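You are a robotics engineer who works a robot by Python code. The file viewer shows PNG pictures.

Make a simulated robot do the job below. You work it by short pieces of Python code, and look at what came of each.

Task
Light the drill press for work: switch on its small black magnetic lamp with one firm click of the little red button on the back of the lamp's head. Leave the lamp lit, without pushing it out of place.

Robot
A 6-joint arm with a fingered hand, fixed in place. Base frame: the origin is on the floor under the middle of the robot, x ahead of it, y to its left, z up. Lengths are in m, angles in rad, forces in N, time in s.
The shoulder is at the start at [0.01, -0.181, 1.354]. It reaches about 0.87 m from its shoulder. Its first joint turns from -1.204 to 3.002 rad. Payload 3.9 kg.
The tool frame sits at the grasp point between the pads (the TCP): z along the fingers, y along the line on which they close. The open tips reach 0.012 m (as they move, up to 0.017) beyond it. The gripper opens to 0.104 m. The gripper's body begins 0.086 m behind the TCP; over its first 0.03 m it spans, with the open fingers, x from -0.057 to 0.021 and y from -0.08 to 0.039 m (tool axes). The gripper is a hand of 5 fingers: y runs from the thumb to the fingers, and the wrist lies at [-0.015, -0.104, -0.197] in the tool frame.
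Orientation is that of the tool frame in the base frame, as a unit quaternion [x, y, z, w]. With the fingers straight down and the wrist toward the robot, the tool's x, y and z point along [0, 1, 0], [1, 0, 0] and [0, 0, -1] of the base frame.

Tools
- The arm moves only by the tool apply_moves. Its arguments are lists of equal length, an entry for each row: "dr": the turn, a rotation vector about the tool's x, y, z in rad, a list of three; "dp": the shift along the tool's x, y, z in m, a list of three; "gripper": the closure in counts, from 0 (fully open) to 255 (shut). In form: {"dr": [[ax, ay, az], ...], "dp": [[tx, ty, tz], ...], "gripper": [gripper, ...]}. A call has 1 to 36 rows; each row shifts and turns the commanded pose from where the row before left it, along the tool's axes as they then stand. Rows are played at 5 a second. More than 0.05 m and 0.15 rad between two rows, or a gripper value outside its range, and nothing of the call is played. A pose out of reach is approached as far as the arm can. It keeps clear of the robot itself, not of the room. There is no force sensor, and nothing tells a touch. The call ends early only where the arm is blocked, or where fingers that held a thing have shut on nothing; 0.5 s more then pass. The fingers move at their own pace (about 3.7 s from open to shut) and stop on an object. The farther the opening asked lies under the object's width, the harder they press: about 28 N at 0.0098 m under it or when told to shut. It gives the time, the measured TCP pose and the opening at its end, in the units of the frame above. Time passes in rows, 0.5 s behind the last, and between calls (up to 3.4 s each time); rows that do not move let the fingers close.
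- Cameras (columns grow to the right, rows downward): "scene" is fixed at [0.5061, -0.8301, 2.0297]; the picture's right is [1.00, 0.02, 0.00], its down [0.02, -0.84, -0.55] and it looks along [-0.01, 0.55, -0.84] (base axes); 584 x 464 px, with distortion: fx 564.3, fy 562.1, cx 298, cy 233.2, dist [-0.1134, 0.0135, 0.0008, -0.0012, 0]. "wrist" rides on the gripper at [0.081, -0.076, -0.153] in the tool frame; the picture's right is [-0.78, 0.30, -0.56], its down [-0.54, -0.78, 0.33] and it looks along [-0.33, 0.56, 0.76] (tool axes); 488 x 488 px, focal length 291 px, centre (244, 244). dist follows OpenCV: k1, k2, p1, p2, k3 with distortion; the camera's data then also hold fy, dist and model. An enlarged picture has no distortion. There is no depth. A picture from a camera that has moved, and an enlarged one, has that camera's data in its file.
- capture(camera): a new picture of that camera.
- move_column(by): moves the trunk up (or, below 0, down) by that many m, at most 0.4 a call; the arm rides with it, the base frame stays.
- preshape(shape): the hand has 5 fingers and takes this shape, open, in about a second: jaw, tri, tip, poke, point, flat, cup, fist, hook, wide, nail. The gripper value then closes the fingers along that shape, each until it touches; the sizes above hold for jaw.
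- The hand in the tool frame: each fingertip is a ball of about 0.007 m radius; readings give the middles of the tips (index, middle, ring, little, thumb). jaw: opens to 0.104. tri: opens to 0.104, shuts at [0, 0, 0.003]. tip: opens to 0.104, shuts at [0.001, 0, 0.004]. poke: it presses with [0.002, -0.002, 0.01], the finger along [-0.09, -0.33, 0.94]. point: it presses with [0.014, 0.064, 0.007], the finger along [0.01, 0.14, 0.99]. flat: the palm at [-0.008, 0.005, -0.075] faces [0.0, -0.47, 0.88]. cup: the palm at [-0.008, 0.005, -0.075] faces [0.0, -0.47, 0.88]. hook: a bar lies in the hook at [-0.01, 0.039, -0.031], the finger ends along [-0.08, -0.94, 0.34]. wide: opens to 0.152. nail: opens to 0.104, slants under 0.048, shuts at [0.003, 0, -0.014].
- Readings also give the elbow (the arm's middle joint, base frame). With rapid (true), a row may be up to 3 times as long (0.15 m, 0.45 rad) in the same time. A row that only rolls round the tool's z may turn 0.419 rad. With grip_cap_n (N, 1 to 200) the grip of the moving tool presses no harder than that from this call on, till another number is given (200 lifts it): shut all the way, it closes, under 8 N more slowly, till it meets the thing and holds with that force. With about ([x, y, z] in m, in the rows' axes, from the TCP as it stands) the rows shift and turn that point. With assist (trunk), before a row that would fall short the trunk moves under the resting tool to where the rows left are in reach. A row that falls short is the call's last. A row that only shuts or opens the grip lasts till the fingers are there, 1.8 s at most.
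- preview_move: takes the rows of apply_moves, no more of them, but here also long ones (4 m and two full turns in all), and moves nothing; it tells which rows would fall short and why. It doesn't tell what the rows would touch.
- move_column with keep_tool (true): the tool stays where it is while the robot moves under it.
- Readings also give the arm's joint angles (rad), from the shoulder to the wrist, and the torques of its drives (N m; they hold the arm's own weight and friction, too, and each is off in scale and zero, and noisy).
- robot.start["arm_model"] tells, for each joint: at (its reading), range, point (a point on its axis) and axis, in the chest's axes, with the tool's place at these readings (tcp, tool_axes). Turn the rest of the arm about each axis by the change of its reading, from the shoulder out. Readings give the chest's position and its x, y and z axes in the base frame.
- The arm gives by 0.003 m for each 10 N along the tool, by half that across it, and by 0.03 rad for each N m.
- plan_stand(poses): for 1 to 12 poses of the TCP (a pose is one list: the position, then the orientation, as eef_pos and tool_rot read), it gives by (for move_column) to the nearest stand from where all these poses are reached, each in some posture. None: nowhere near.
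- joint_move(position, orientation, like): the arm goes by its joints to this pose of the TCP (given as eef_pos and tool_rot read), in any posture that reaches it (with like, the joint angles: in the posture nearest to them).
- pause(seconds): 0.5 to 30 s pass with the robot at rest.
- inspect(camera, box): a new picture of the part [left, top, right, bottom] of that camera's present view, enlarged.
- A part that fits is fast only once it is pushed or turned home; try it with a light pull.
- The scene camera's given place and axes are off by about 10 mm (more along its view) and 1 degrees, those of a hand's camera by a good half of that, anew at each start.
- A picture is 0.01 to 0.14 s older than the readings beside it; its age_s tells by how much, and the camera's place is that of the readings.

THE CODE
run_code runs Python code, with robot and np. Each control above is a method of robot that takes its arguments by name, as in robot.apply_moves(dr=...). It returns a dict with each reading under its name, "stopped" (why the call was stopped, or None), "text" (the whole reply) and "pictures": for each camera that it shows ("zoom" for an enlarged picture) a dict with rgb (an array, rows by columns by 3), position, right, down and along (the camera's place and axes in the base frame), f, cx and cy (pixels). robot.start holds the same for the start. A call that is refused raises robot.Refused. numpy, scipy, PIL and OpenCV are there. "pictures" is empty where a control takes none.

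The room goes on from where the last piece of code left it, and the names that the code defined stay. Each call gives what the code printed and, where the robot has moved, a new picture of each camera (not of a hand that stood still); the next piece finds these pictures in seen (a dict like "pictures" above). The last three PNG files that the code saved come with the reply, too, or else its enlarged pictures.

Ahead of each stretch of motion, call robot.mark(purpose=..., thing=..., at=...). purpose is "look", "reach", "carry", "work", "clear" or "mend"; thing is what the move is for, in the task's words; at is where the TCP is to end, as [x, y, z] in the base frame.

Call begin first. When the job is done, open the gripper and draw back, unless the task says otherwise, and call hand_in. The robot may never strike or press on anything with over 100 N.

Request:
begin()

```text
The code runs in /workdir/runs/start0.
time_s: 0.0
eef_pos: [0.4886, -0.3657, 1.4962]
tool_rot: [0.707, 0.707, 0.0, -0.001]
gripper_width: 0.1037
shape: jaw
fingertips: [[0.0061, 0.0582, 0.003], [-0.0111, 0.0588, 0.004], [-0.0282, 0.0591, -0.0004], [-0.0432, 0.0578, -0.0188], [0.0003, -0.059, 0.0022]]
joint angles: [-0.162, 2.559, 0.0, 1.218, -0.45, 1.072, 2.923]
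joint torques: [9.7, 8.36, 0.56, -6.77, 1.53, -1.02, 0.28]
elbow: [0.0816, -0.3624, 1.6217]
trunk travel left (down, up): [-0.457, 0.0]
chest position: [-0.0299, -0.0044, 1.353]
chest axes: [[1.0, 0.0002, -0.0005], [-0.0002, 1.0, 0.0034], [0.0005, -0.0034, 1.0]]
at 0 s; pictures: scene, wrist
```

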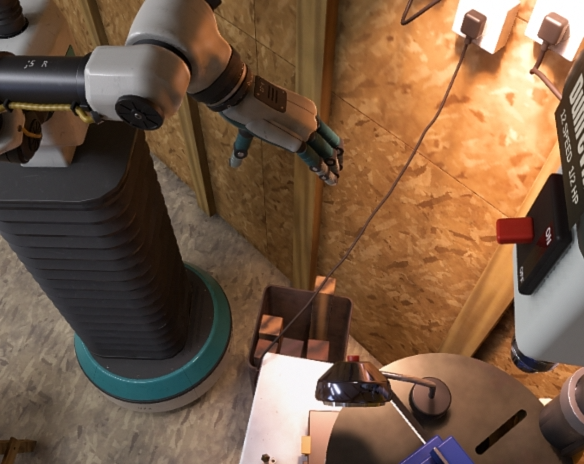

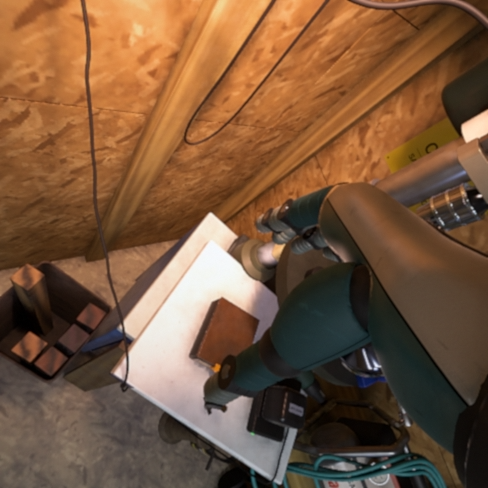

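```python
print(robot.start.keys())
for k,v in robot.start.items():
    if k not in('pictures','text'): print(k,v)
for c,p in robot.start['pictures'].items():
    print(c,{k:v for k,v in p.items() if k!='rgb'})
r=robot.inspect(camera='scene',box=[300,330,460,450])
print({k:v for k,v in r['pictures']['zoom'].items() if k!='rgb'}, r['pictures']['zoom']['rgb'].shape)
z1=r['pictures']['zoom']
r=robot.inspect(camera='scene',box=[310,340,400,412])
z2=r['pictures']['zoom']
r=robot.inspect(camera='wrist',box=[244,244,488,488])
```

```text
dict_keys(['stopped', 'text', 'time_s', 'eef_pos', 'tool_rot', 'gripper_width', 'shape', 'fingertips', 'joint angles', 'joint torques', 'elbow', 'trunk travel left (down, up)', 'chest position', 'chest axes', 'pictures', 'arm_model'])
stopped None
time_s 0.0
eef_pos [0.4886, -0.3657, 1.4962]
tool_rot [0.707, 0.707, 0.0, -0.001]
gripper_width 0.1037
shape jaw
fingertips [[0.0061, 0.0582, 0.003], [-0.0111, 0.0588, 0.004], [-0.0282, 0.0591, -0.0004], [-0.0432, 0.0578, -0.0188], [0.0003, -0.059, 0.0022]]
joint angles [-0.162, 2.559, 0.0, 1.218, -0.45, 1.072, 2.923]
joint torques [9.7, 8.36, 0.56, -6.77, 1.53, -1.02, 0.28]
elbow [0.0816, -0.3624, 1.6217]
trunk travel left (down, up) [-0.457, 0.0]
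chest position [-0.0299, -0.0044, 1.353]
chest axes [[1.0, 0.0002, -0.0005], [-0.0002, 1.0, 0.0034], [0.0005, -0.0034, 1.0]]
arm_model {'at': [-0.16179, 2.55918, 0.0, 1.21772, -0.4496, 1.07146, 2.92273], 'range': [[-1.15192, 2.96706], [-0.40143, 2.56563], [0.0, 0.0], [0.03491, 2.51327], [-2.86234, 2.86234], [-2.00713, 2.00713], [-3.00197, 3.00197]], 'point': [[0.0394, -0.107, 0.0014], [0.0394, -0.1767, 0.0017], [0.0527, -0.231, 0.0837], [0.1133, -0.3578, 0.2703], [0.2011, -0.3916, 0.3082], [0.4122, -0.3704, 0.3437], [0.4454, -0.3706, 0.2998]], 'axis': [[0.0, -1.0, 0.0034], [-0.987, 0.0005, 0.1607], [0.0, 0.0, 0.0], [0.0884, 0.8369, 0.5401], [0.9725, -0.1898, 0.1349], [0.1732, 0.9769, 0.1254], [0.6022, -0.0043, -0.7983]], 'slides': [False, False, False, False, False, False, False], 'tcp': [0.5168, -0.3564, 0.1464], 'tool_axes': [[-0.0002, 1.0, -0.0055], [1.0, 0.0002, 0.0005], [0.0005, -0.0055, -1.0]]}
scene {'position': array([ 0.5061, -0.8301,  2.0297]), 'right': array([0.9998, 0.0189, 0.    ]), 'down': array([ 0.0159, -0.8377, -0.5459]), 'along': array([-0.0103,  0.5458, -0.8379]), 'f': 564.3, 'cx': 298.0, 'cy': 233.2, 'fy': 562.1, 'dist': array([-0.1134,  0.0135,  0.0008, -0.0012,  0.    ]), 'model': 'radial', 'age_s': 0.029}
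wrist {'position': array([ 0.4111, -0.2862,  1.6478]), 'right': array([ 0.2978, -0.777 ,  0.5546]), 'down': array([-0.7761, -0.5354, -0.3332]), 'along': array([ 0.5558, -0.3311, -0.7624]), 'f': 291.1, 'cx': 244.0, 'cy': 244.0, 'age_s': 0.021}
{'position': array([ 0.5061, -0.8301,  2.0297]), 'right': array([0.9998, 0.0189, 0.    ]), 'down': array([ 0.0159, -0.8377, -0.5459]), 'along': array([-0.0103,  0.5458, -0.8379]), 'f': 2000.9, 'cx': -7.2, 'cy': -338.2, 'age_s': 0.029} (462, 584, 3)
at 0 s; pictures: 002_zoom.png, 003_zoom.png, 004_zoom.png
```

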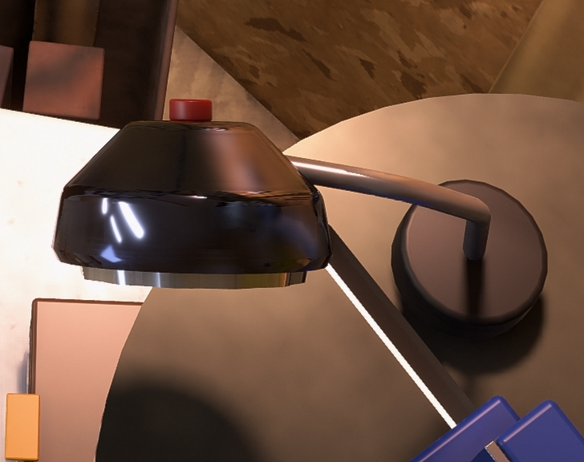

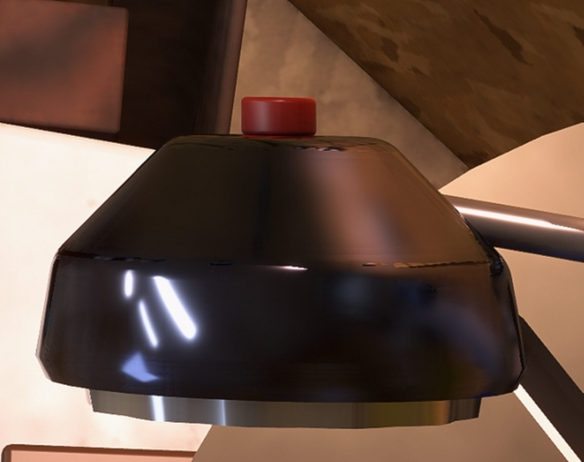

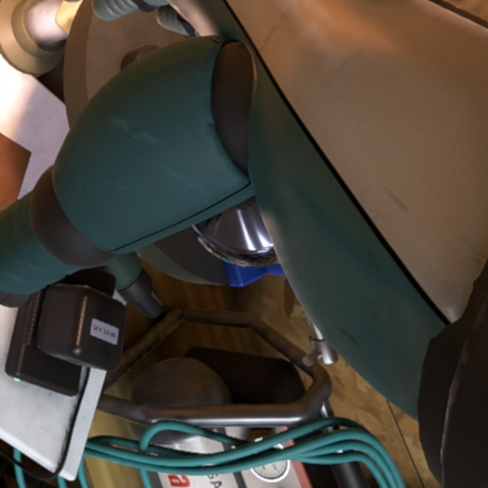

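```python
import cv2
from scipy.spatial.transform import Rotation as R
def ray(p,u,v):
    if 'dist' in p and p.get('dist') is not None:
        K=np.array([[p['f'],0,p['cx']],[0,p.get('fy',p['f']),p['cy']],[0,0,1]])
        x,y=cv2.undistortPoints(np.array([[[u,v]]],float),K,np.array(p['dist']))[0,0]
    else:
        x=(u-p['cx'])/p['f'];y=(v-p['cy'])/p.get('fy',p['f'])
    d=np.array(p['along'])+x*np.array(p['right'])+y*np.array(p['down'])
    return np.array(p['position']),d/np.linalg.norm(d)
def tri(rays):
    A=np.zeros((3,3));b=np.zeros(3)
    for o,d in rays:
        M=np.eye(3)-np.outer(d,d);A+=M;b+=M@o
    X=np.linalg.solve(A,b)
    return X,[np.linalg.norm(np.cross(X-o,d)) for o,d in rays]
def proj(p,X):
    X=np.atleast_2d(X)-np.array(p['position'])
    z=X@np.array(p['along']);x=X@np.array(p['right'])/z;y=X@np.array(p['down'])/z
    if 'dist' in p and p.get('dist') is not None:
        k1,k2,p1,p2,k3=p['dist'];r2=x*x+y*y;s=1+k1*r2+k2*r2*r2
        x,y=x*s+2*p1*x*y+p2*(r2+2*x*x),y*s+p1*(r2+2*y*y)+2*p2*x*y
    return np.c_[p['f']*x+p['cx'],p.get('fy',p['f'])*y+p['cy']]
S0=robot.start['pictures']['scene'];W0=robot.start['pictures']['wrist']
print(ray(z2,279,100))
print(tri([ray(S0,352,390),ray(W0,368,358)]))
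w1=robot.inspect(camera='wrist',box=[325,325,407,407])['pictures']['zoom']
w2=robot.inspect(camera='wrist',box=[220,190,360,330])['pictures']['zoom']
s3=robot.inspect(camera='scene',box=[380,260,584,464])['pictures']['zoom']
```

```text
(array([ 0.5061, -0.8301,  2.0297]), array([ 0.08952603,  0.35379086, -0.93103014]))
(array([ 0.56264844, -0.62949731,  1.38913129]), [np.float64(0.0022599275026007485), np.float64(0.0022599275026008287)])
at 0 s; pictures: 005_zoom.png, 006_zoom.png, 007_zoom.png
```

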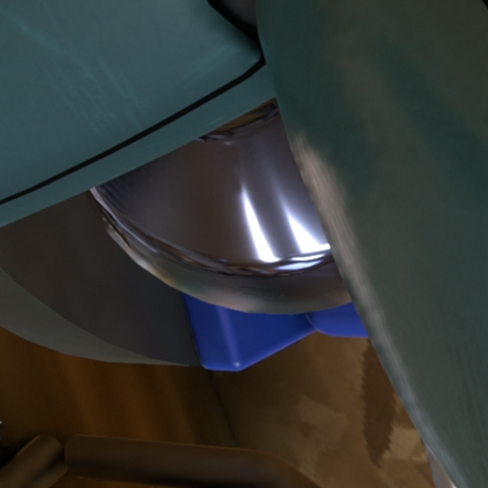

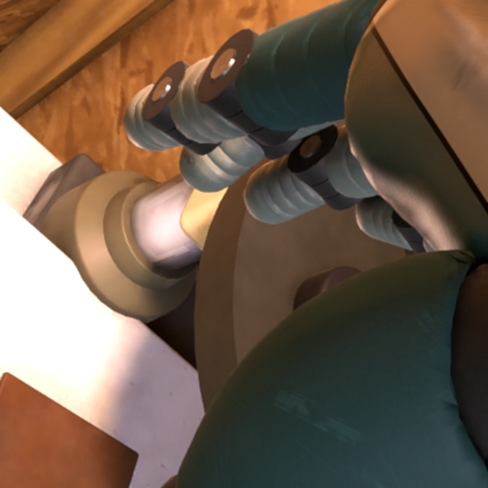

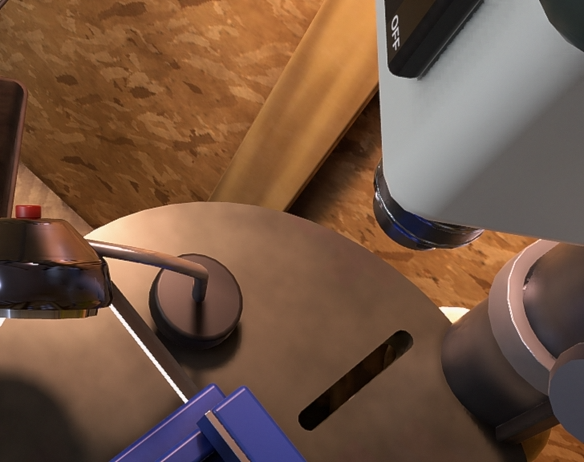

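```python
print('base',tri([ray(S0,430,398),ray(W0,316,277)]))
print('chuck',tri([ray(S0,533,357),ray(W0,450,208)]))
print('bench corner',tri([ray(S0,266,353),ray(W0,113,372)]))
print('stick top',tri([ray(S0,325,285),ray(W0,27,275)]))
am=robot.start['arm_model']
at=np.array(am['at']);rng=np.array(am['range']);pts=np.array(am['point']);axs=np.array(am['axis'])
def fk(q,chest=None,cax=None):
    chest=np.array(robot.start['chest position']) if chest is None else np.array(chest)
    C=np.array(robot.start['chest axes']).T if cax is None else np.array(cax).T
    Rm=np.eye(3);t=np.zeros(3);P=[]
    for i in range(7):
        P.append(Rm@pts[i]+t)
        if np.linalg.norm(axs[i])==0: continue
        Ri=R.from_rotvec(axs[i]/np.linalg.norm(axs[i])*(q[i]-at[i])).as_matrix()
        ti=pts[i]-Ri@pts[i]
        t=Rm@ti+t;Rm=Rm@Ri
    p=Rm@np.array(am['tcp'])+t;T=Rm@np.array(am['tool_axes']).T
    return chest+C@p,C@T,[chest+C@x for x in P]
print(fk(at))
from scipy.optimize import least_squares
idx=[0,1,3,4,5,6]
def ik(p,T,q0,chest=None):
    def f(x):
        q=np.zeros(7);q[idx]=x
        a,B,_=fk(q,chest)
        return np.r_[a-p,0.3*R.from_matrix(B@T.T).as_rotvec()]
    s=least_squares(f,np.clip(q0[idx],rng[idx,0]+1e-4,rng[idx,1]-1e-4),bounds=(rng[idx,0],rng[idx,1]))
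    q=np.zeros(7);q[idx]=s.x
    return q,np.linalg.norm(s.fun)
np.set_printoptions(precision=4,suppress=True,linewidth=160)
B=np.array([0.566,-0.594,1.405]);n=np.array([0,0.93,0.36]);n/=np.linalg.norm(n)
T0=R.from_quat(robot.start['tool_rot']).as_matrix()
def align(fd,d,roll):
    fd=np.array(fd)/np.linalg.norm(fd)
    a=T0@fd;ax=np.cross(a,d);ang=np.arctan2(np.linalg.norm(ax),a@d)
    return R.from_rotvec(d*roll).as_matrix()@R.from_rotvec(ax/np.linalg.norm(ax)*ang).as_matrix()@T0
for name,fd,tip in [('poke',[-0.09,-0.33,0.94],[0.002,-0.002,0.01]),('point',[0.01,0.14,0.99],[0.014,0.064,0.007])]:
  for roll in np.radians([-90,-60,-30,0,30,60,90,120]):
    T=align(fd,-n,roll);p=B-T@np.array(tip)
    q,e=ik(p,T,at)
    print(name,round(np.degrees(roll)),'turn',round(np.degrees(R.from_matrix(T@T0.T).magnitude())),q,round(e,4),'y',T[:,1],'wrist',fk(q)[2][5],'elb',fk(q)[2][3],'cam',p+T@np.array([0.081,-0.076,-0.153]))
```

```text
base (array([ 0.68879394, -0.60188139,  1.29126115]), [np.float64(0.012133454288484165), np.float64(0.012133454288484143)])
chuck (array([ 0.74802669, -0.62177989,  1.50815114]), [np.float64(0.014734339485947946), np.float64(0.014734339485947906)])
bench corner (array([ 0.44673425, -0.41780489,  0.9599821 ]), [np.float64(0.0125007123381395), np.float64(0.012500712338139701)])
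stick top (array([ 0.57704923, -0.15502896,  0.76931607]), [np.float64(0.017269205498820002), np.float64(0.017269205498820012)])
(array([ 0.48704448, -0.3611944 ,  1.49792984]), array([[-4.02750000e-04,  1.00000021e+00,  1.10000000e-06],
       [ 1.00001866e+00,  3.98300000e-04, -2.09990000e-03],
       [-2.09990000e-03,  6.80000000e-07, -1.00001895e+00]]), [array([ 0.0095221 , -0.11139688,  1.3540165 ]), array([ 0.00953619, -0.1810979 ,  1.35407952]), array([ 0.02288805, -0.23567404,  1.43588825]), array([ 0.08360671, -0.36309636,  1.62202683]), array([ 0.17143242, -0.39700766,  1.65976801]), array([ 0.38254593, -0.37588614,  1.69523454]), array([ 0.41572402, -0.37593024,  1.65131726])])
poke -90 turn 107 [-1.045   2.5656  0.      0.1082 -0.5757  1.7925  0.7949] 0.0961 y [-0.1969  0.6409 -0.7419] wrist [ 0.5255 -0.4817  1.5767] elb [ 0.2647 -0.3613  1.4675] cam [ 0.5305 -0.5165  1.5811]
poke -60 turn 86 [-1.0146  2.5555  0.      0.1061 -0.3829  1.57    1.1275] 0.037 y [ 0.2911  0.6318 -0.7184] wrist [ 0.5135 -0.4835  1.6022] elb [ 0.2595 -0.3641  1.4742] cam [ 0.4672 -0.5035  1.5476]
poke -30 turn 71 [-0.6228  2.4473  0.      0.7374 -0.5355  0.9495  1.5382] 0.0 y [ 0.7011  0.5358 -0.4704] wrist [ 0.4685 -0.4948  1.5905] elb [ 0.1822 -0.3928  1.5432] cam [ 0.4303 -0.4808  1.4889]
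poke 0 turn 65 [-0.34    2.3252  0.      1.1947 -1.2537  0.4267  2.395 ] 0.0 y [ 0.9233  0.3787 -0.0645] wrist [ 0.413  -0.4707  1.528 ] elb [ 0.1134 -0.4222  1.5578] cam [ 0.4297 -0.4545  1.421 ]
poke 30 turn 71 [-0.3124  2.2931  0.      1.1814 -1.6673  0.2565  3.002 ] 0.0788 y [0.898  0.2026 0.3906] wrist [ 0.3995 -0.4977  1.5129] elb [ 0.1053 -0.4294  1.5531] cam [ 0.4657 -0.4316  1.3619]
poke 60 turn 86 [-0.608   2.2264  0.      1.6402 -0.0544 -1.3197  1.7157] 0.0 y [0.6321 0.0545 0.773 ] wrist [ 0.4288 -0.4101  1.3717] elb [ 0.1494 -0.4434  1.5026] cam [ 0.5286 -0.4183  1.3275]
poke 90 turn 107 [-0.9109  2.4789  0.      1.4543  0.317  -1.7416  2.2202] 0.0 y [ 0.1969 -0.0256  0.9801] wrist [ 0.4959 -0.3901  1.3198] elb [ 0.2341 -0.3846  1.4904] cam [ 0.6015 -0.4181  1.327 ]
poke 120 turn 130 [-1.0641  2.5656  0.      1.2607  0.6573 -1.93    2.611 ] 0.0428 y [-0.2911 -0.0165  0.9565] wrist [ 0.5351 -0.4057  1.3051] elb [ 0.2668 -0.3613  1.4626] cam [ 0.6648 -0.4311  1.3605]
point -90 turn 109 [-0.7829  2.5656  0.      0.4531 -0.8675  1.2863  1.0485] 0.0739 y [ 0.0955  0.2252 -0.9696] wrist [ 0.5035 -0.4721  1.5981] elb [ 0.2266 -0.3613  1.5297] cam [ 0.4865 -0.468   1.5708]
point -60 turn 89 [-0.5953  2.5656  0.      0.7489 -1.0254  1.0728  1.6732] 0.027 y [ 0.5754  0.1603 -0.802 ] wrist [ 0.4815 -0.4468  1.5997] elb [ 0.19   -0.3613  1.5671] cam [ 0.4426 -0.4484  1.5201]
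point -30 turn 75 [-0.429   2.5656  0.      1.1035 -1.4267  0.8921  2.5142] 0.0006 y [ 0.9012  0.0175 -0.433 ] wrist [ 0.4509 -0.4131  1.5629] elb [ 0.1522 -0.3613  1.594 ] cam [ 0.4317 -0.4235  1.4557]
point 0 turn 70 [-0.4173  2.5542  0.      1.131  -1.5734  0.8515  3.002 ] 0.0618 y [ 0.9855 -0.165   0.0385] wrist [ 0.4453 -0.4201  1.5533] elb [ 0.1486 -0.3644  1.5938] cam [ 0.4568 -0.3999  1.3949]
point 30 turn 75 [-0.8175  2.5656  0.      0.481  -1.1703  0.8331  3.002 ] 0.172 y [ 0.8058 -0.3383  0.4861] wrist [ 0.511  -0.4806  1.5583] elb [ 0.2325 -0.3613  1.5221] cam [ 0.5112 -0.3841  1.3539]
point 60 turn 89 [-1.089   2.5623  0.      0.0349 -0.8596  0.869   3.002 ] 0.2502 y [ 0.4101 -0.4559  0.7899] wrist [ 0.5253 -0.4939  1.5589] elb [ 0.2689 -0.3622  1.4559] cam [ 0.5803 -0.3801  1.3438]
point 90 turn 109 [-0.8106  2.5656  0.      1.6131  0.8648 -1.6698  2.4976] 0.0532 y [-0.0955 -0.4863  0.8685] wrist [ 0.4969 -0.3625  1.3539] elb [ 0.2313 -0.3613  1.5236] cam [ 0.6455 -0.3892  1.3672]
point 120 turn 132 [-0.8413  2.5656  0.      1.5161  1.0093 -1.6529  2.9363] 0.1065 y [-0.5754 -0.4215  0.7009] wrist [ 0.5101 -0.3874  1.3616] elb [ 0.2364 -0.3613  1.5168] cam [ 0.6894 -0.4088  1.4179]
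at 0 s; pictures: none, as the robot has not moved
```

```python
def circ(c,nn,r,N=360):
    nn=nn/np.linalg.norm(nn);a=np.cross(nn,[0,0,1.]);a/=np.linalg.norm(a);b=np.cross(nn,a)
    t=np.linspace(0,2*np.pi,N)
    return c+r*(np.outer(np.cos(t),a)+np.outer(np.sin(t),b))
def dcurve(P,q):
    A=P[:-1];D=P[1:]-A;out=[]
    for x in np.atleast_2d(q):
        t=np.clip(((x-A)*D).sum(1)/np.maximum((D*D).sum(1),1e-12),0,1)
        out.append(np.linalg.norm(A+t[:,None]*D-x,axis=1).min())
    return np.array(out)
def nv(az,el): return np.array([np.sin(az)*np.cos(el),np.cos(az)*np.cos(el),np.sin(el)])
def f(x):
    c=x[:3];nn=nv(x[3],x[4]);C=circ(c,nn,x[5])
    Ps=proj(z2,C)
    return np.r_[dcurve(Ps,[[55,256],[120,260],[200,265],[290,268],[400,265],[500,262]])/z2['f'],(Ps[:,0].min()-53)/z2['f'],(Ps[:,0].max()-505)/z2['f'],
      dcurve(proj(w1,C),[[92,190],[112,218],[150,246],[200,264],[260,270],[330,254]])/w1['f']]*1000
s=least_squares(f,[0.563,-0.62,1.39,0,0.37,0.043]);print(s.x,s.fun)
c=s.x[:3];nn=nv(*s.x[3:5]);print(nn)
print(tri([ray(z2,279,98),(c,nn)]))
# cord
cs=[[468,42],[450,85],[437,118],[420,140],[400,175],[375,210],[350,250],[320,290],[290,325],[263,355]]
cw=np.array([[85,0],[88,40],[87,80],[92,140],[96,200],[105,250],[113,290],[124,330],[127,370]],float)
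cwi=np.vstack([np.linspace(cw[i],cw[i+1],20) for i in range(len(cw)-1)])
for u in cs:
    best=min(((tri([ray(S0,*u),ray(W0,*w)]),w) for w in cwi),key=lambda t:t[0][1][0])
    print(u,best[0][0],round(best[0][1][0],4),best[1])
```

```text
[ 0.5718 -0.6155  1.3933  0.0288  0.1661  0.0366] [17.3754  4.4565  0.5868  0.8805  1.7517  2.0006 16.7627  0.7331  2.6317  0.7756  6.0427  9.1624  6.6402  0.6221]
[0.0284 0.9858 0.1653]
(array([ 0.5697, -0.5895,  1.3975]), [np.float64(0.0028080110872057535), np.float64(0.002808011087205247)])
[468, 42] [ 0.7549 -0.0966  1.426 ] 0.0351 [85.  0.]
[450, 85] [ 0.7461 -0.1133  1.3913] 0.0002 [85.3158  4.2105]
[437, 118] [ 0.7332 -0.1325  1.3318] 0.0002 [87.3684 65.2632]
[420, 140] [ 0.7066 -0.1563  1.3012] 0.0003 [ 89.1053 105.2632]
[400, 175] [ 0.677  -0.1899  1.2444] 0.0002 [ 93.2632 158.9474]
[375, 210] [ 0.6355 -0.2317  1.1933] 0.0003 [ 97.8947 210.5263]
[350, 250] [ 0.5925 -0.2844  1.138 ] 0.0004 [107.1053 260.5263]
[320, 290] [ 0.5381 -0.3477  1.097 ] 0.0003 [118.7895 311.0526]
[290, 325] [ 0.4837 -0.4027  1.0594] 0.0005 [125.8947 355.2632]
[263, 355] [ 0.4501 -0.4349  0.9993] 0.0191 [127. 370.]
at 0 s; pictures: none, as the robot has not moved
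```

```python
o,d=ray(z2,279,259)
res=[]
for dep in [0.62,0.65,0.68,0.71]:
  for el in [0.3,0.37,0.45]:
    s=least_squares(f,np.r_[o+d*dep,0,el,dep*0.061],x_scale=[.01,.01,.01,.1,.1,.01]);res.append((s.cost,s.x,s.fun))
res.sort(key=lambda t:t[0])
for r_ in res[:4]: print(r_)
x=res[0][1];c=x[:3];nn=nv(*x[3:5]);print(nn,tri([ray(z2,279,98),(c,nn)]))
```

```text
(np.float64(391.97661006003284), array([ 0.5718, -0.6155,  1.3933,  0.0288,  0.1661,  0.0366]), array([17.3753,  4.4562,  0.5862,  0.8811,  1.752 ,  2.0009, 16.7627,  0.7334,  2.632 ,  0.7755,  6.0428,  9.1626,  6.6401,  0.6225]))
(np.float64(391.97661034594285), array([ 0.5718, -0.6155,  1.3933,  0.0288,  0.1661,  0.0366]), array([17.3753,  4.4559,  0.586 ,  0.8811,  1.7519,  2.0009, 16.7629,  0.7335,  2.6318,  0.7756,  6.0428,  9.1625,  6.6401,  0.6225]))
(np.float64(391.97661106913324), array([ 0.5718, -0.6155,  1.3933,  0.0288,  0.1661,  0.0366]), array([17.3752,  4.4559,  0.5858,  0.8812,  1.7516,  2.0019, 16.7626,  0.7341,  2.6319,  0.7756,  6.043 ,  9.1628,  6.6401,  0.6229]))
(np.float64(414.3839662664675), array([ 0.5718, -0.6161,  1.3916,  0.0159,  0.4248,  0.0354]), array([18.5575,  4.4079,  1.5844,  0.3614,  1.2217,  0.9368, 18.5611, -1.3306,  0.8967,  1.3956,  3.8703,  6.5113,  6.5384,  3.2836]))
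[0.0284 0.9858 0.1653] (array([ 0.5697, -0.5895,  1.3975]), [np.float64(0.0028079628374396916), np.float64(0.0028079628374394648)])
at 0 s; pictures: none, as the robot has not moved
```

```python
def f(x):
    c=x[:3];nn=nv(x[3],x[4]);C=circ(c,nn,x[5])
    Ps=proj(z2,C+np.array([x[6],0,0]))
    return np.r_[dcurve(Ps,[[55,256],[120,260],[200,265],[290,268],[400,265],[500,262]])/z2['f'],(Ps[:,0].min()-53)/z2['f'],(Ps[:,0].max()-505)/z2['f'],
      dcurve(proj(w1,C),[[92,190],[112,218],[150,246],[200,264],[260,270],[330,254]])/w1['f']]*1000
res=[]
for dep in [0.62,0.65,0.68,0.71]:
  for el in [0.3,0.37,0.45]:
    s=least_squares(f,np.r_[o+d*dep,0,el,dep*0.061,0],x_scale=[.01,.01,.01,.1,.1,.01,.01]);res.append((s.cost,s.x,s.fun))
res.sort(key=lambda t:t[0])
for r_ in res[:2]: print(r_)
x=res[0][1];c=x[:3];nn=nv(*x[3:5]);print(nn,tri([ray(z2,279,98),(c+[x[6],0,0],nn)]))
FD=np.array([-0.09,-0.33,0.94]);FD/=np.linalg.norm(FD);TIP=np.array([0.002,-0.002,0.01])
def rows_to(p0,T0_,path):
    dr=[];dp=[];p=np.array(p0);T=T0_
    for p1,T1 in path:
        dp.append((T.T@(p1-p)).tolist());dr.append(R.from_matrix(T.T@T1).as_rotvec().tolist());p,T=p1,T1
    return dr,dp
def smooth(p0,Ta,p1,Tb,N):
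    rv=R.from_matrix(Tb@Ta.T).as_rotvec();out=[]
    for i in range(1,N+1):
        s=i/N;s=s*s*(3-2*s)
        out.append((p0+(p1-p0)*s,R.from_rotvec(rv*s).as_matrix()@Ta))
    return out
B=np.array([0.570,-0.590,1.403])
T1=align(FD,-n,np.radians(-8));p1=B+n*0.065-T1@TIP
p0=np.array(robot.start['eef_pos'])
path=smooth(p0,T0,p1,T1,14)
dr,dp=rows_to(p0,T0,path)
print(p1,T1)
q=at.copy()
for p_,T_ in path:
    q,e=ik(p_,T_,q);print(q,round(e,4))
print(robot.preview_move(dr=dr,dp=dp,gripper=[0]*len(dr))['text'])
```

```text
(np.float64(1.5885880153630338), array([ 0.5814, -0.6182,  1.3912, -0.0018,  0.285 ,  0.0419, -0.0152]), array([ 0.0582,  0.3671,  0.2237,  0.5873,  0.3396,  0.1153, -0.1746,  0.1432,  0.3199,  0.8919,  0.2704,  0.9121,  0.4308,  0.69  ]))
(np.float64(1.6397056028579449), array([ 0.5815, -0.6183,  1.3907, -0.0061,  0.3441,  0.0417, -0.0154]), array([ 0.0293,  0.4603,  0.2566,  0.6277,  0.4509,  0.0286,  0.0944, -0.0817,  1.0025,  0.8114,  0.7003,  0.3821,  0.2887,  0.0631]))
[-0.0017  0.9597  0.2811] (array([ 0.5664, -0.5902,  1.3995]), [np.float64(0.0003145910384619315), np.float64(0.0003145910384619938)])
[ 0.5698 -0.5213  1.433 ] [[-0.3706  0.8869  0.2759]
 [ 0.4176  0.4244 -0.8034]
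 [-0.8296 -0.1825 -0.5277]]
[-0.1741  2.552   0.      1.2023 -0.454   1.0715  2.9014] 0.0
[-0.1839  2.5542  0.      1.1948 -0.4708  1.0613  2.8669] 0.0
[-0.198   2.5566  0.      1.1857 -0.4977  1.0429  2.8153] 0.0
[-0.2143  2.5582  0.      1.178  -0.5342  1.0149  2.7518] 0.0
[-0.2311  2.5576  0.      1.1741 -0.5797  0.9765  2.6817] 0.0
[-0.2476  2.554   0.      1.1752 -0.6335  0.9281  2.6096] 0.0
[-0.2633  2.547   0.      1.1809 -0.6944  0.8716  2.5398] 0.0
[-0.2783  2.5365  0.      1.1897 -0.7604  0.8101  2.4752] 0.0
[-0.2927  2.5235  0.      1.1995 -0.8287  0.7474  2.4183] 0.0
[-0.3067  2.509   0.      1.2081 -0.8954  0.6876  2.3703] 0.0
[-0.3198  2.4947  0.      1.2145 -0.956   0.6346  2.332 ] 0.0
[-0.3308  2.4826  0.      1.2182 -1.0053  0.5924  2.3039] 0.0
[-0.3386  2.4742  0.      1.22   -1.0383  0.5645  2.2863] 0.0
[-0.3415  2.4711  0.      1.2204 -1.0502  0.5545  2.2802] 0.0
every row is in reach
fingertips at the last pose, as now bent (base frame): [[0.619, -0.496, 1.417], [0.626, -0.503, 1.431], [0.631, -0.507, 1.447], [0.63, -0.499, 1.47], [0.517, -0.547, 1.444]]
at 0 s; pictures: scene, wrist
```

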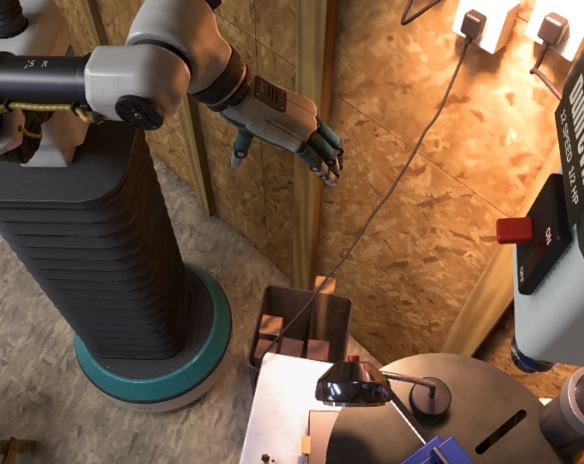

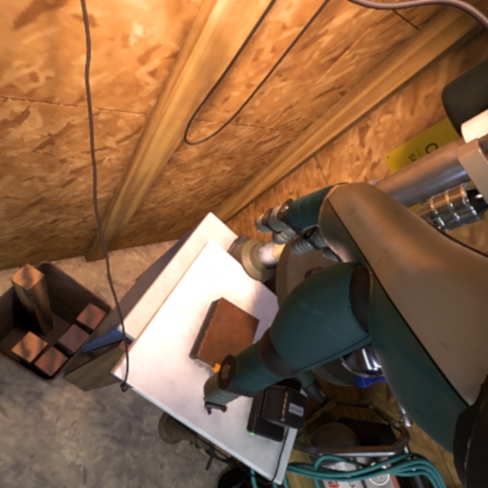

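```python
B=np.array([0.574,-0.590,1.400]);n=nv(0,0.35)
T1=align(FD,-n,np.radians(-8));p1=B+n*0.06-T1@TIP
robot.mark(purpose='reach',thing="red button on the back of the lamp's head",at=p1.tolist())
r=robot.preshape(shape='poke');print(r['text']);rA=r
```

```text
time_s: 1.6
eef_pos: [0.4885, -0.3657, 1.4964]
tool_rot: [0.707, 0.707, 0.0, -0.001]
gripper_width: 0.0
shape: poke
fingertips: [[0.0019, 0.0086, 0.0046], [-0.0092, -0.0032, -0.0423], [-0.0256, -0.007, -0.0504], [-0.0375, -0.0079, -0.0575], [0.0103, 0.001, -0.037]]
joint angles: [-0.162, 2.559, 0.0, 1.216, -0.449, 1.072, 2.922]
joint torques: [10.33, 8.47, 0.21, -7.35, 1.49, -0.86, 0.18]
elbow: [0.0816, -0.3624, 1.6217]
trunk travel left (down, up): [-0.457, 0.0]
chest position: [-0.03, -0.0043, 1.353]
chest axes: [[1.0, 0.0, -0.0004], [0.0, 1.0, 0.0034], [0.0004, -0.0034, 1.0]]
at 2 s; pictures: scene, wrist
```

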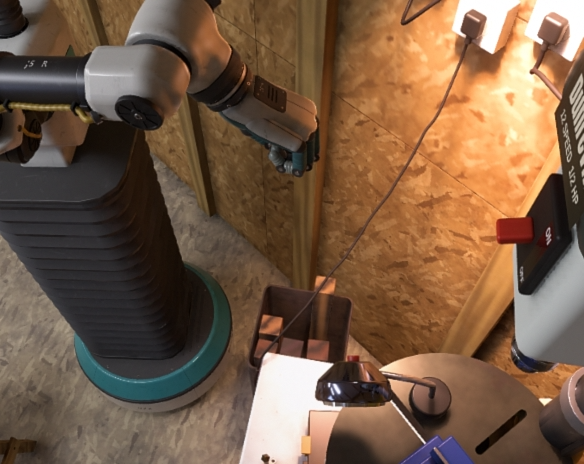

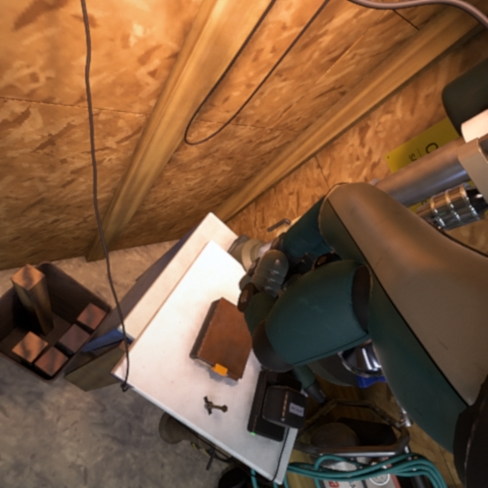

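```python
r=robot.inspect(camera='scene',box=[240,100,340,190]);print(r['text']);sA=r['pictures']['zoom']
r=robot.inspect(camera='wrist',box=[200,230,320,350]);print(r.keys());wA=r['pictures']['zoom']
print(robot.preview_move(dr=[[0,0,0]],dp=[[0,0,0]],gripper=[0])['text'])
```

```text
5.06 times; it has an f, cx and cy of its own
dict_keys(['stopped', 'text', '4.07 times; it has an f, cx and cy of its own', 'pictures'])
every row is in reach
fingertips at the last pose, as now bent (base frame): [[0.495, -0.364, 1.492], [0.484, -0.374, 1.539], [0.48, -0.39, 1.548], [0.479, -0.403, 1.554], [0.489, -0.354, 1.534]]
at 2 s; pictures: scene, wrist, 012_zoom.png, 013_zoom.png
```

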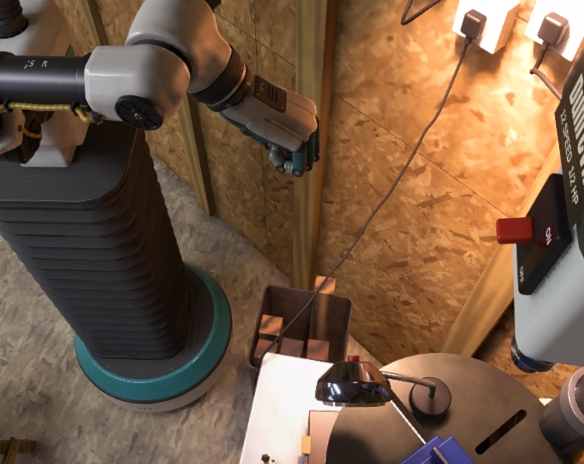

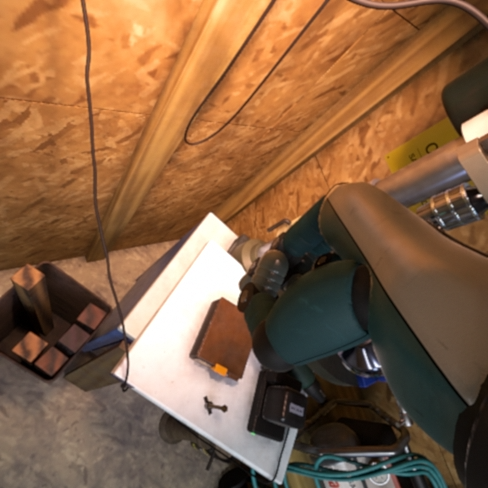

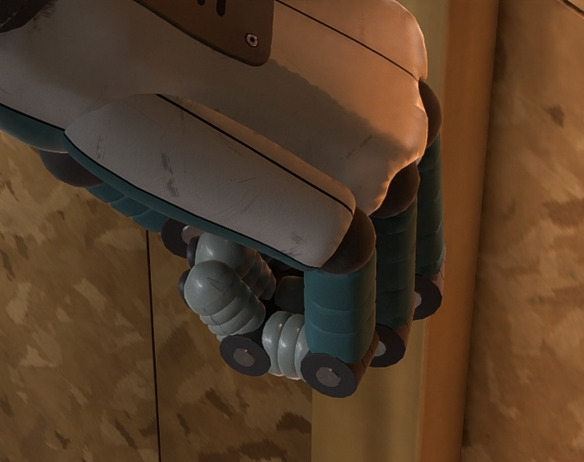

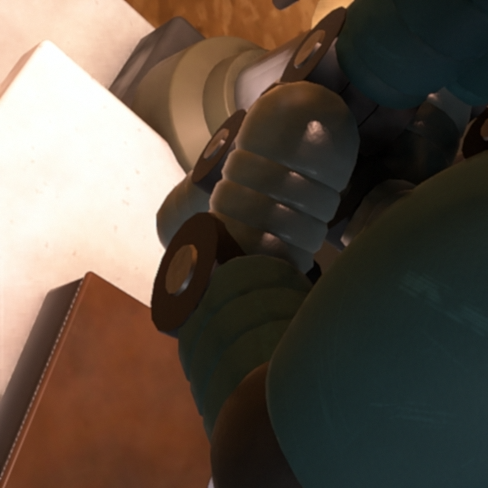

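```python
path=smooth(p0,T0,p1,T1,14)
dr,dp=rows_to(p0,T0,path)
r=robot.apply_moves(dr=dr,dp=dp,gripper=[0]*len(dr));print(r['text']);rB=r
print(p1,R.from_matrix(T1).as_quat())
```

```text
time_s: 5.7
eef_pos: [0.5726, -0.5254, 1.4286]
tool_rot: [0.425, 0.76, -0.33, 0.364]
gripper_width: 0.0
shape: poke
fingertips: [[0.003, 0.0001, 0.0032], [-0.0094, -0.0035, -0.0472], [-0.0244, -0.0071, -0.055], [-0.0365, -0.0079, -0.0626], [0.0056, -0.0032, -0.0409]]
joint angles: [-0.347, 2.482, 0.0, 1.225, -1.073, 0.55, 2.299]
joint torques: [11.37, 9.18, 0.42, -7.07, 1.04, -1.07, 0.3]
elbow: [0.1282, -0.3837, 1.5896]
joints allow a turn about the tool's z of: [0.175, -0.524]
trunk travel left (down, up): [-0.457, 0.0]
chest position: [-0.0295, -0.0045, 1.353]
chest axes: [[1.0, 0.0, -0.0008], [0.0, 1.0, 0.0035], [0.0008, -0.0035, 1.0]]
[ 0.5738 -0.5255  1.427 ] [ 0.4232  0.76   -0.3314  0.3654]
at 6 s; pictures: scene, wrist
```

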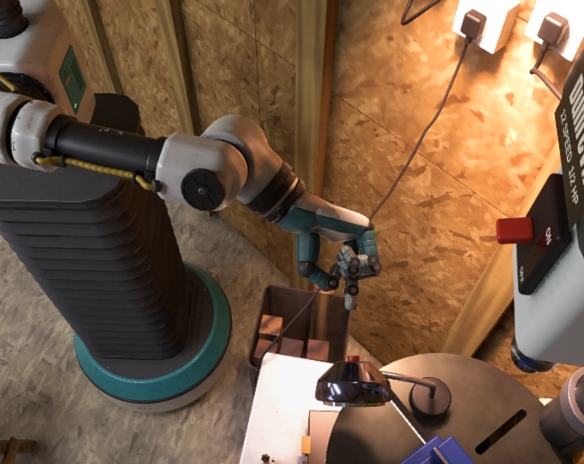

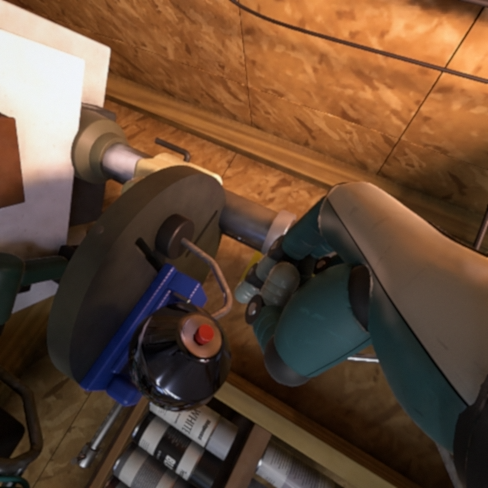

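```python
SB=seen['scene'];WB=seen['wrist']
sB=robot.inspect(camera='scene',box=[300,285,400,365])['pictures']['zoom']
wB=robot.inspect(camera='wrist',box=[175,275,265,365])['pictures']['zoom']
wB2=robot.inspect(camera='wrist',box=[120,292,245,417])['pictures']['zoom']
def pose(r): return np.array(r['eef_pos']),R.from_quat(r['tool_rot']).as_matrix()
pB,TB=pose(rB);tipB=pB+TB@np.array(rB['fingertips'][0]);print(tipB,proj(sB,tipB),proj(wB,tipB),sB['f'],wB['f'])
```

```text
[ 0.5724 -0.5267  1.4244] [[336.9873  73.0157]] [[347.5643 118.3068]] 3195.0 1578.5
at 6 s; pictures: 018_zoom.png, 019_zoom.png, 020_zoom.png
```

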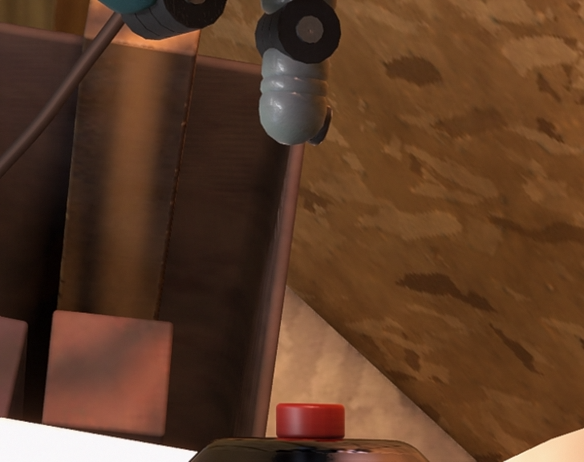

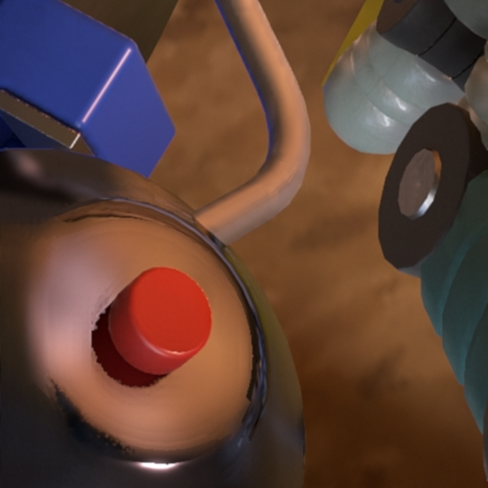

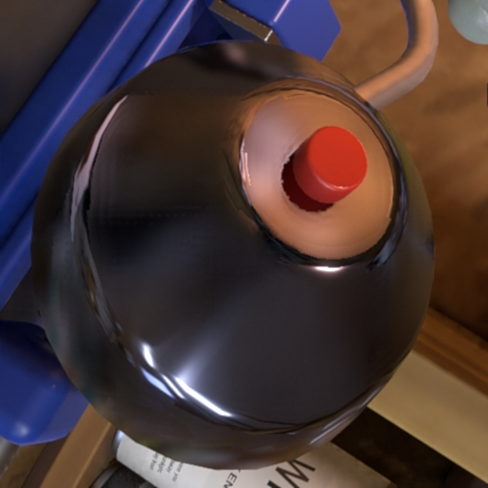

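```python
def corr(p,X,uv,w):
    # w: share of the error put on rotation
    o,d=ray(p,*uv);v=X-o;L=np.linalg.norm(v);v/=L
    ax=np.cross(d,v);Rr=R.from_rotvec(ax*w).as_matrix()
    d2=Rr@d;t=X-(o+d2*L)
    return Rr,t
def app(p,c):
    q=dict(p);Rr,t=c
    for k in('right','down','along'):q[k]=Rr@np.array(p[k])
    q['position']=np.array(p['position'])+t;return q
print('raw tip',tri([ray(sB,292,112),ray(wB,380,99)]),'raw button',tri([ray(sB,311,405),ray(wB,170,309)]))
for w in(0,0.5,1):
    cs_=corr(sB,tipB,(292,112),w);cw_=corr(wB,tipB,(380,99),w)
    X,e=tri([ray(app(sB,cs_),311,405),ray(app(wB,cw_),170,309)]);print(w,X,e,X-tipB,cs_[1],cw_[1])
    print(' dia',68/sB['f']*((X-sB['position'])@sB['along']),91/wB['f']*((X-wB['position'])@wB['along']))
cs_=corr(sB,tipB,(292,112),.5);cw_=corr(wB,tipB,(380,99),.5)
Xb,_=tri([ray(app(sB,cs_),311,405),ray(app(wB,cw_),170,309)])
z2c=app(z2,cs_);wB2c=app(wB2,cw_);wBc=app(wB,cw_)
def f(x):
    b=x[:3];nn=nv(x[3],x[4]);C=circ(b-nn*x[6],nn,x[5]);Cb=circ(b,nn,x[7]);Cr=circ(b-nn*x[8],nn,x[9])
    Ps=proj(z2c,C);Pb=proj(z2c,Cb);Pr=proj(z2c,Cr)
    return np.r_[dcurve(Ps,[[55,256],[120,260],[200,265],[290,268],[400,265],[500,262]])/5,(Ps[:,0].min()-53)/5,(Ps[:,0].max()-505)/5,
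      dcurve(Pr,[[38,354],[523,362]])/5,(Pr[:,0].min()-37)/5,(Pr[:,0].max()-524)/5,
      (proj(z2c,b)[0]-[279,98])/5,(Pb[:,0].max()-Pb[:,0].min()-74)/5,
      (proj(wBc,b)[0]-[170,309])/7,
      dcurve(proj(wB2c,C),[[125,97],[95,140],[80,210],[95,290],[145,360],[220,416],[290,422],[350,402]])/5,
      dcurve(proj(wB2c,Cr),[[32,250],[42,190],[45,335],[85,395],[150,450],[220,469],[85,110]])/5]
s=least_squares(f,np.r_[Xb,0,0.35,0.042,0.03,0.007,0.05,0.045],x_scale=[.01,.01,.01,.1,.1,.01,.01,.01,.01,.01]);print(s.x,s.fun,nv(*s.x[3:5]))
```

```text
raw tip (array([ 0.5685, -0.5286,  1.4238]), [np.float64(0.00839700025391895), np.float64(0.00839700025391888)]) raw button (array([ 0.5734, -0.5865,  1.405 ]), [np.float64(0.008866013727703586), np.float64(0.008866013727703534)])
0 [ 0.5764 -0.5835  1.4053] [np.float64(0.0004821110498442879), np.float64(0.00048211104984408667)] [ 0.004  -0.0567 -0.0192] [0.0093 0.0071 0.0044] [-0.0028 -0.0026 -0.0023]
 dia 0.013985152852617165 0.012931990745995806
0.5 [ 0.5762 -0.5836  1.4051] [np.float64(0.00022602730978283682), np.float64(0.0002260273097828004)] [ 0.0037 -0.0568 -0.0193] [0.0047 0.0035 0.0022] [-0.0014 -0.0013 -0.0012]
 dia 0.013987290656922096 0.01292654752342262
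1 [ 0.5759 -0.5837  1.4049] [np.float64(3.150994158700195e-05), np.float64(3.150994158696606e-05)] [ 0.0035 -0.057  -0.0195] [0. 0. 0.] [-0. -0. -0.]
 dia 0.013989374701609566 0.01292072759759219
[ 0.5759 -0.5835  1.4053 -0.0051  0.3761  0.0407  0.0287  0.0069  0.0464  0.0443] [ 1.6609  0.0466  0.1019  0.2147  0.4409  0.1714  1.8374 -0.6337  1.1113  0.101   1.0114 -0.0094  0.1005 -0.1857  0.     -0.1302  0.3265  0.894   0.3178
  0.1238  0.1662  1.1336  0.067   0.5718  0.8644  0.4373  0.5403  0.0965  0.7319  0.298   0.4331  0.47  ] [-0.0047  0.9301  0.3673]
at 6 s; pictures: none, as the robot has not moved
```

```python
Bt=np.array([0.5760,-0.5836,1.4051]);n=nv(0.0,0.365)
TC=np.array(rB['fingertips'][0])
def tcp_for(gap): return Bt+n*(0.007+gap)-TB@TC
cmd_p,cmd_T=p1.copy(),T1.copy()
def shift(v,N,ease=True):
    global cmd_p
    s=np.arange(N+1)/N
    if ease: s=s*s*(3-2*s)
    dp=[(cmd_T.T@v*(s[i+1]-s[i])).tolist() for i in range(N)]
    r=robot.apply_moves(dr=[[0,0,0]]*N,dp=dp,gripper=[0]*N);cmd_p=cmd_p+v
    return r
tg=tcp_for(0.008)
robot.mark(purpose='reach',thing="red button on the back of the lamp's head",at=tg.tolist())
rC=shift(tg-pB,6);print(rC['text'],tg)
sC=robot.inspect(camera='scene',box=[305,325,402,402])['pictures']['zoom']
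wC=robot.inspect(camera='wrist',box=[195,255,285,345])['pictures']['zoom']
pC,TCm=pose(rC);tipC=pC+TCm@np.array(rC['fingertips'][0]);print(tipC,tipC-Bt,proj(app(sC,cs_),[tipC,Bt]),sC['f'])
```

```text
time_s: 7.2
eef_pos: [0.5771, -0.5686, 1.4164]
tool_rot: [0.425, 0.761, -0.329, 0.364]
gripper_width: 0.0
shape: poke
fingertips: [[0.003, 0.0001, 0.0032], [-0.0094, -0.0035, -0.0472], [-0.0244, -0.0071, -0.055], [-0.0365, -0.0079, -0.0626], [0.0056, -0.0032, -0.0409]]
joint angles: [-0.401, 2.407, 0.0, 1.129, -1.0, 0.525, 2.147]
joint torques: [11.85, 9.81, 0.6, -6.99, 1.01, -1.22, 0.31]
elbow: [0.1324, -0.4018, 1.5703]
joints allow a turn about the tool's z of: [0.175, -0.873]
trunk travel left (down, up): [-0.457, 0.0]
chest position: [-0.0283, -0.0055, 1.353]
chest axes: [[1.0, 0.0, -0.001], [0.0, 1.0, 0.004], [0.001, -0.004, 1.0]] [ 0.5762 -0.5683  1.4146]
[ 0.5769 -0.5699  1.4122] [0.0009 0.0137 0.0071] [[294.8456 102.5315]
 [289.5792 180.615 ]] 3282.4
at 7 s; pictures: scene, wrist, 022_zoom.png, 023_zoom.png
```

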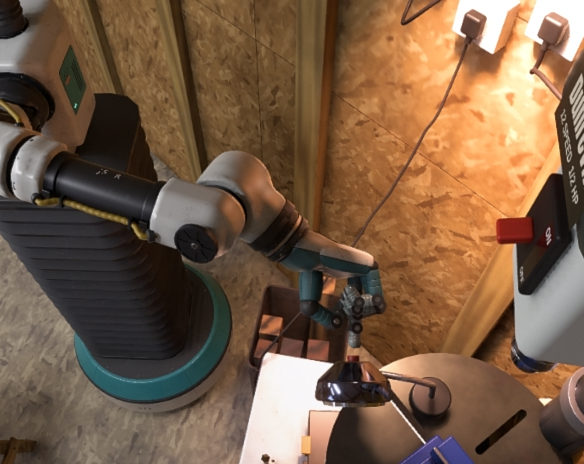

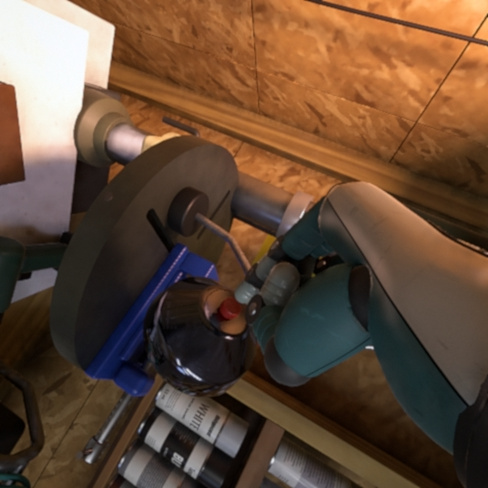

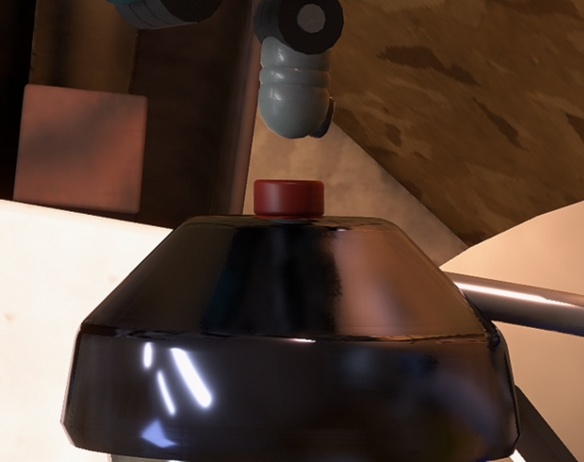

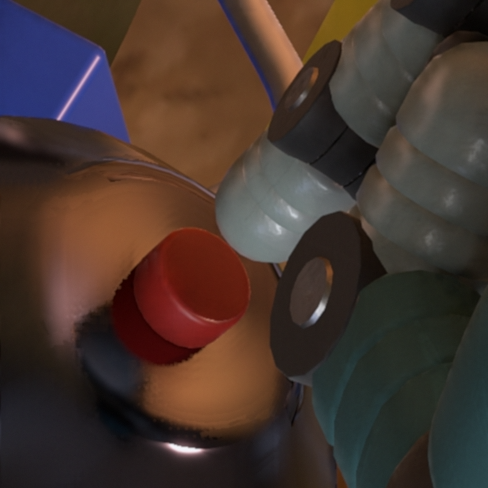

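```python
SC=seen['scene'];WC=seen['wrist']
c1=corr(sC,tipC,(293,103),.7);c2=corr(wC,tipC,(271,207),.7)
X,e=tri([ray(app(sC,c1),289,181),ray(app(wC,c2),204,275)]);print(X,e)
dv=tipC-X;print(dv@n-0.007,dv-n*(dv@n))
ref=robot.inspect(camera='scene',box=[300,330,460,450])['pictures']['zoom']
```

```text
[ 0.5761 -0.5843  1.4073] [np.float64(9.134706152024917e-05), np.float64(9.13470615200494e-05)]
0.008234485353321316 [ 0.0008  0.0002 -0.0005]
at 7 s; pictures: 025_zoom.png
```

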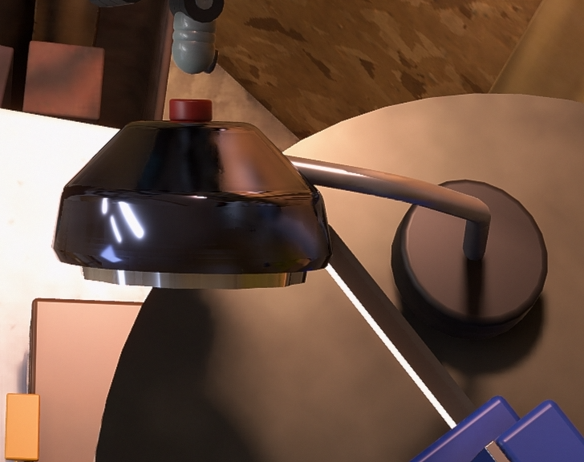

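```python
v=-n*(0.0083+0.004)+np.array([-0.0007,0,0.0003])
robot.mark(purpose='work',thing="red button on the back of the lamp's head",at=(pC+v).tolist())
rD=shift(v,6);print(rD['text'])
sD=robot.inspect(camera='scene',box=[305,325,402,402])['pictures']['zoom']
sD2=robot.inspect(camera='scene',box=[300,330,460,450])['pictures']['zoom']
wD=robot.inspect(camera='wrist',box=[195,255,285,345])['pictures']['zoom']
pD,TD=pose(rD);tipD=pD+TD@np.array(rD['fingertips'][0]);print(tipD-tipC,(tipD-tipC)@n)
```

```text
time_s: 8.8
eef_pos: [0.5749, -0.5778, 1.4119]
tool_rot: [0.425, 0.761, -0.329, 0.364]
gripper_width: 0.0
shape: poke
fingertips: [[0.0017, -0.0006, 0.0025], [-0.0094, -0.0035, -0.0472], [-0.0244, -0.0071, -0.055], [-0.0365, -0.0079, -0.0626], [0.0056, -0.0032, -0.0409]]
joint angles: [-0.408, 2.381, 0.0, 1.115, -0.988, 0.52, 2.112]
joint torques: [10.77, 9.32, 0.51, -7.86, 0.79, -1.14, 0.17]
elbow: [0.1324, -0.4097, 1.5629]
joints allow a turn about the tool's z of: [0.175, -0.873]
trunk travel left (down, up): [-0.457, 0.0]
chest position: [-0.029, -0.0037, 1.3541]
chest axes: [[1.0, 0.0002, -0.0007], [-0.0001, 1.0, 0.0031], [0.0007, -0.0031, 1.0]]
[-0.0025 -0.0095 -0.0029] -0.009877378283019492
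at 9 s; pictures: scene, wrist, 027_zoom.png, 028_zoom.png, 029_zoom.png
```

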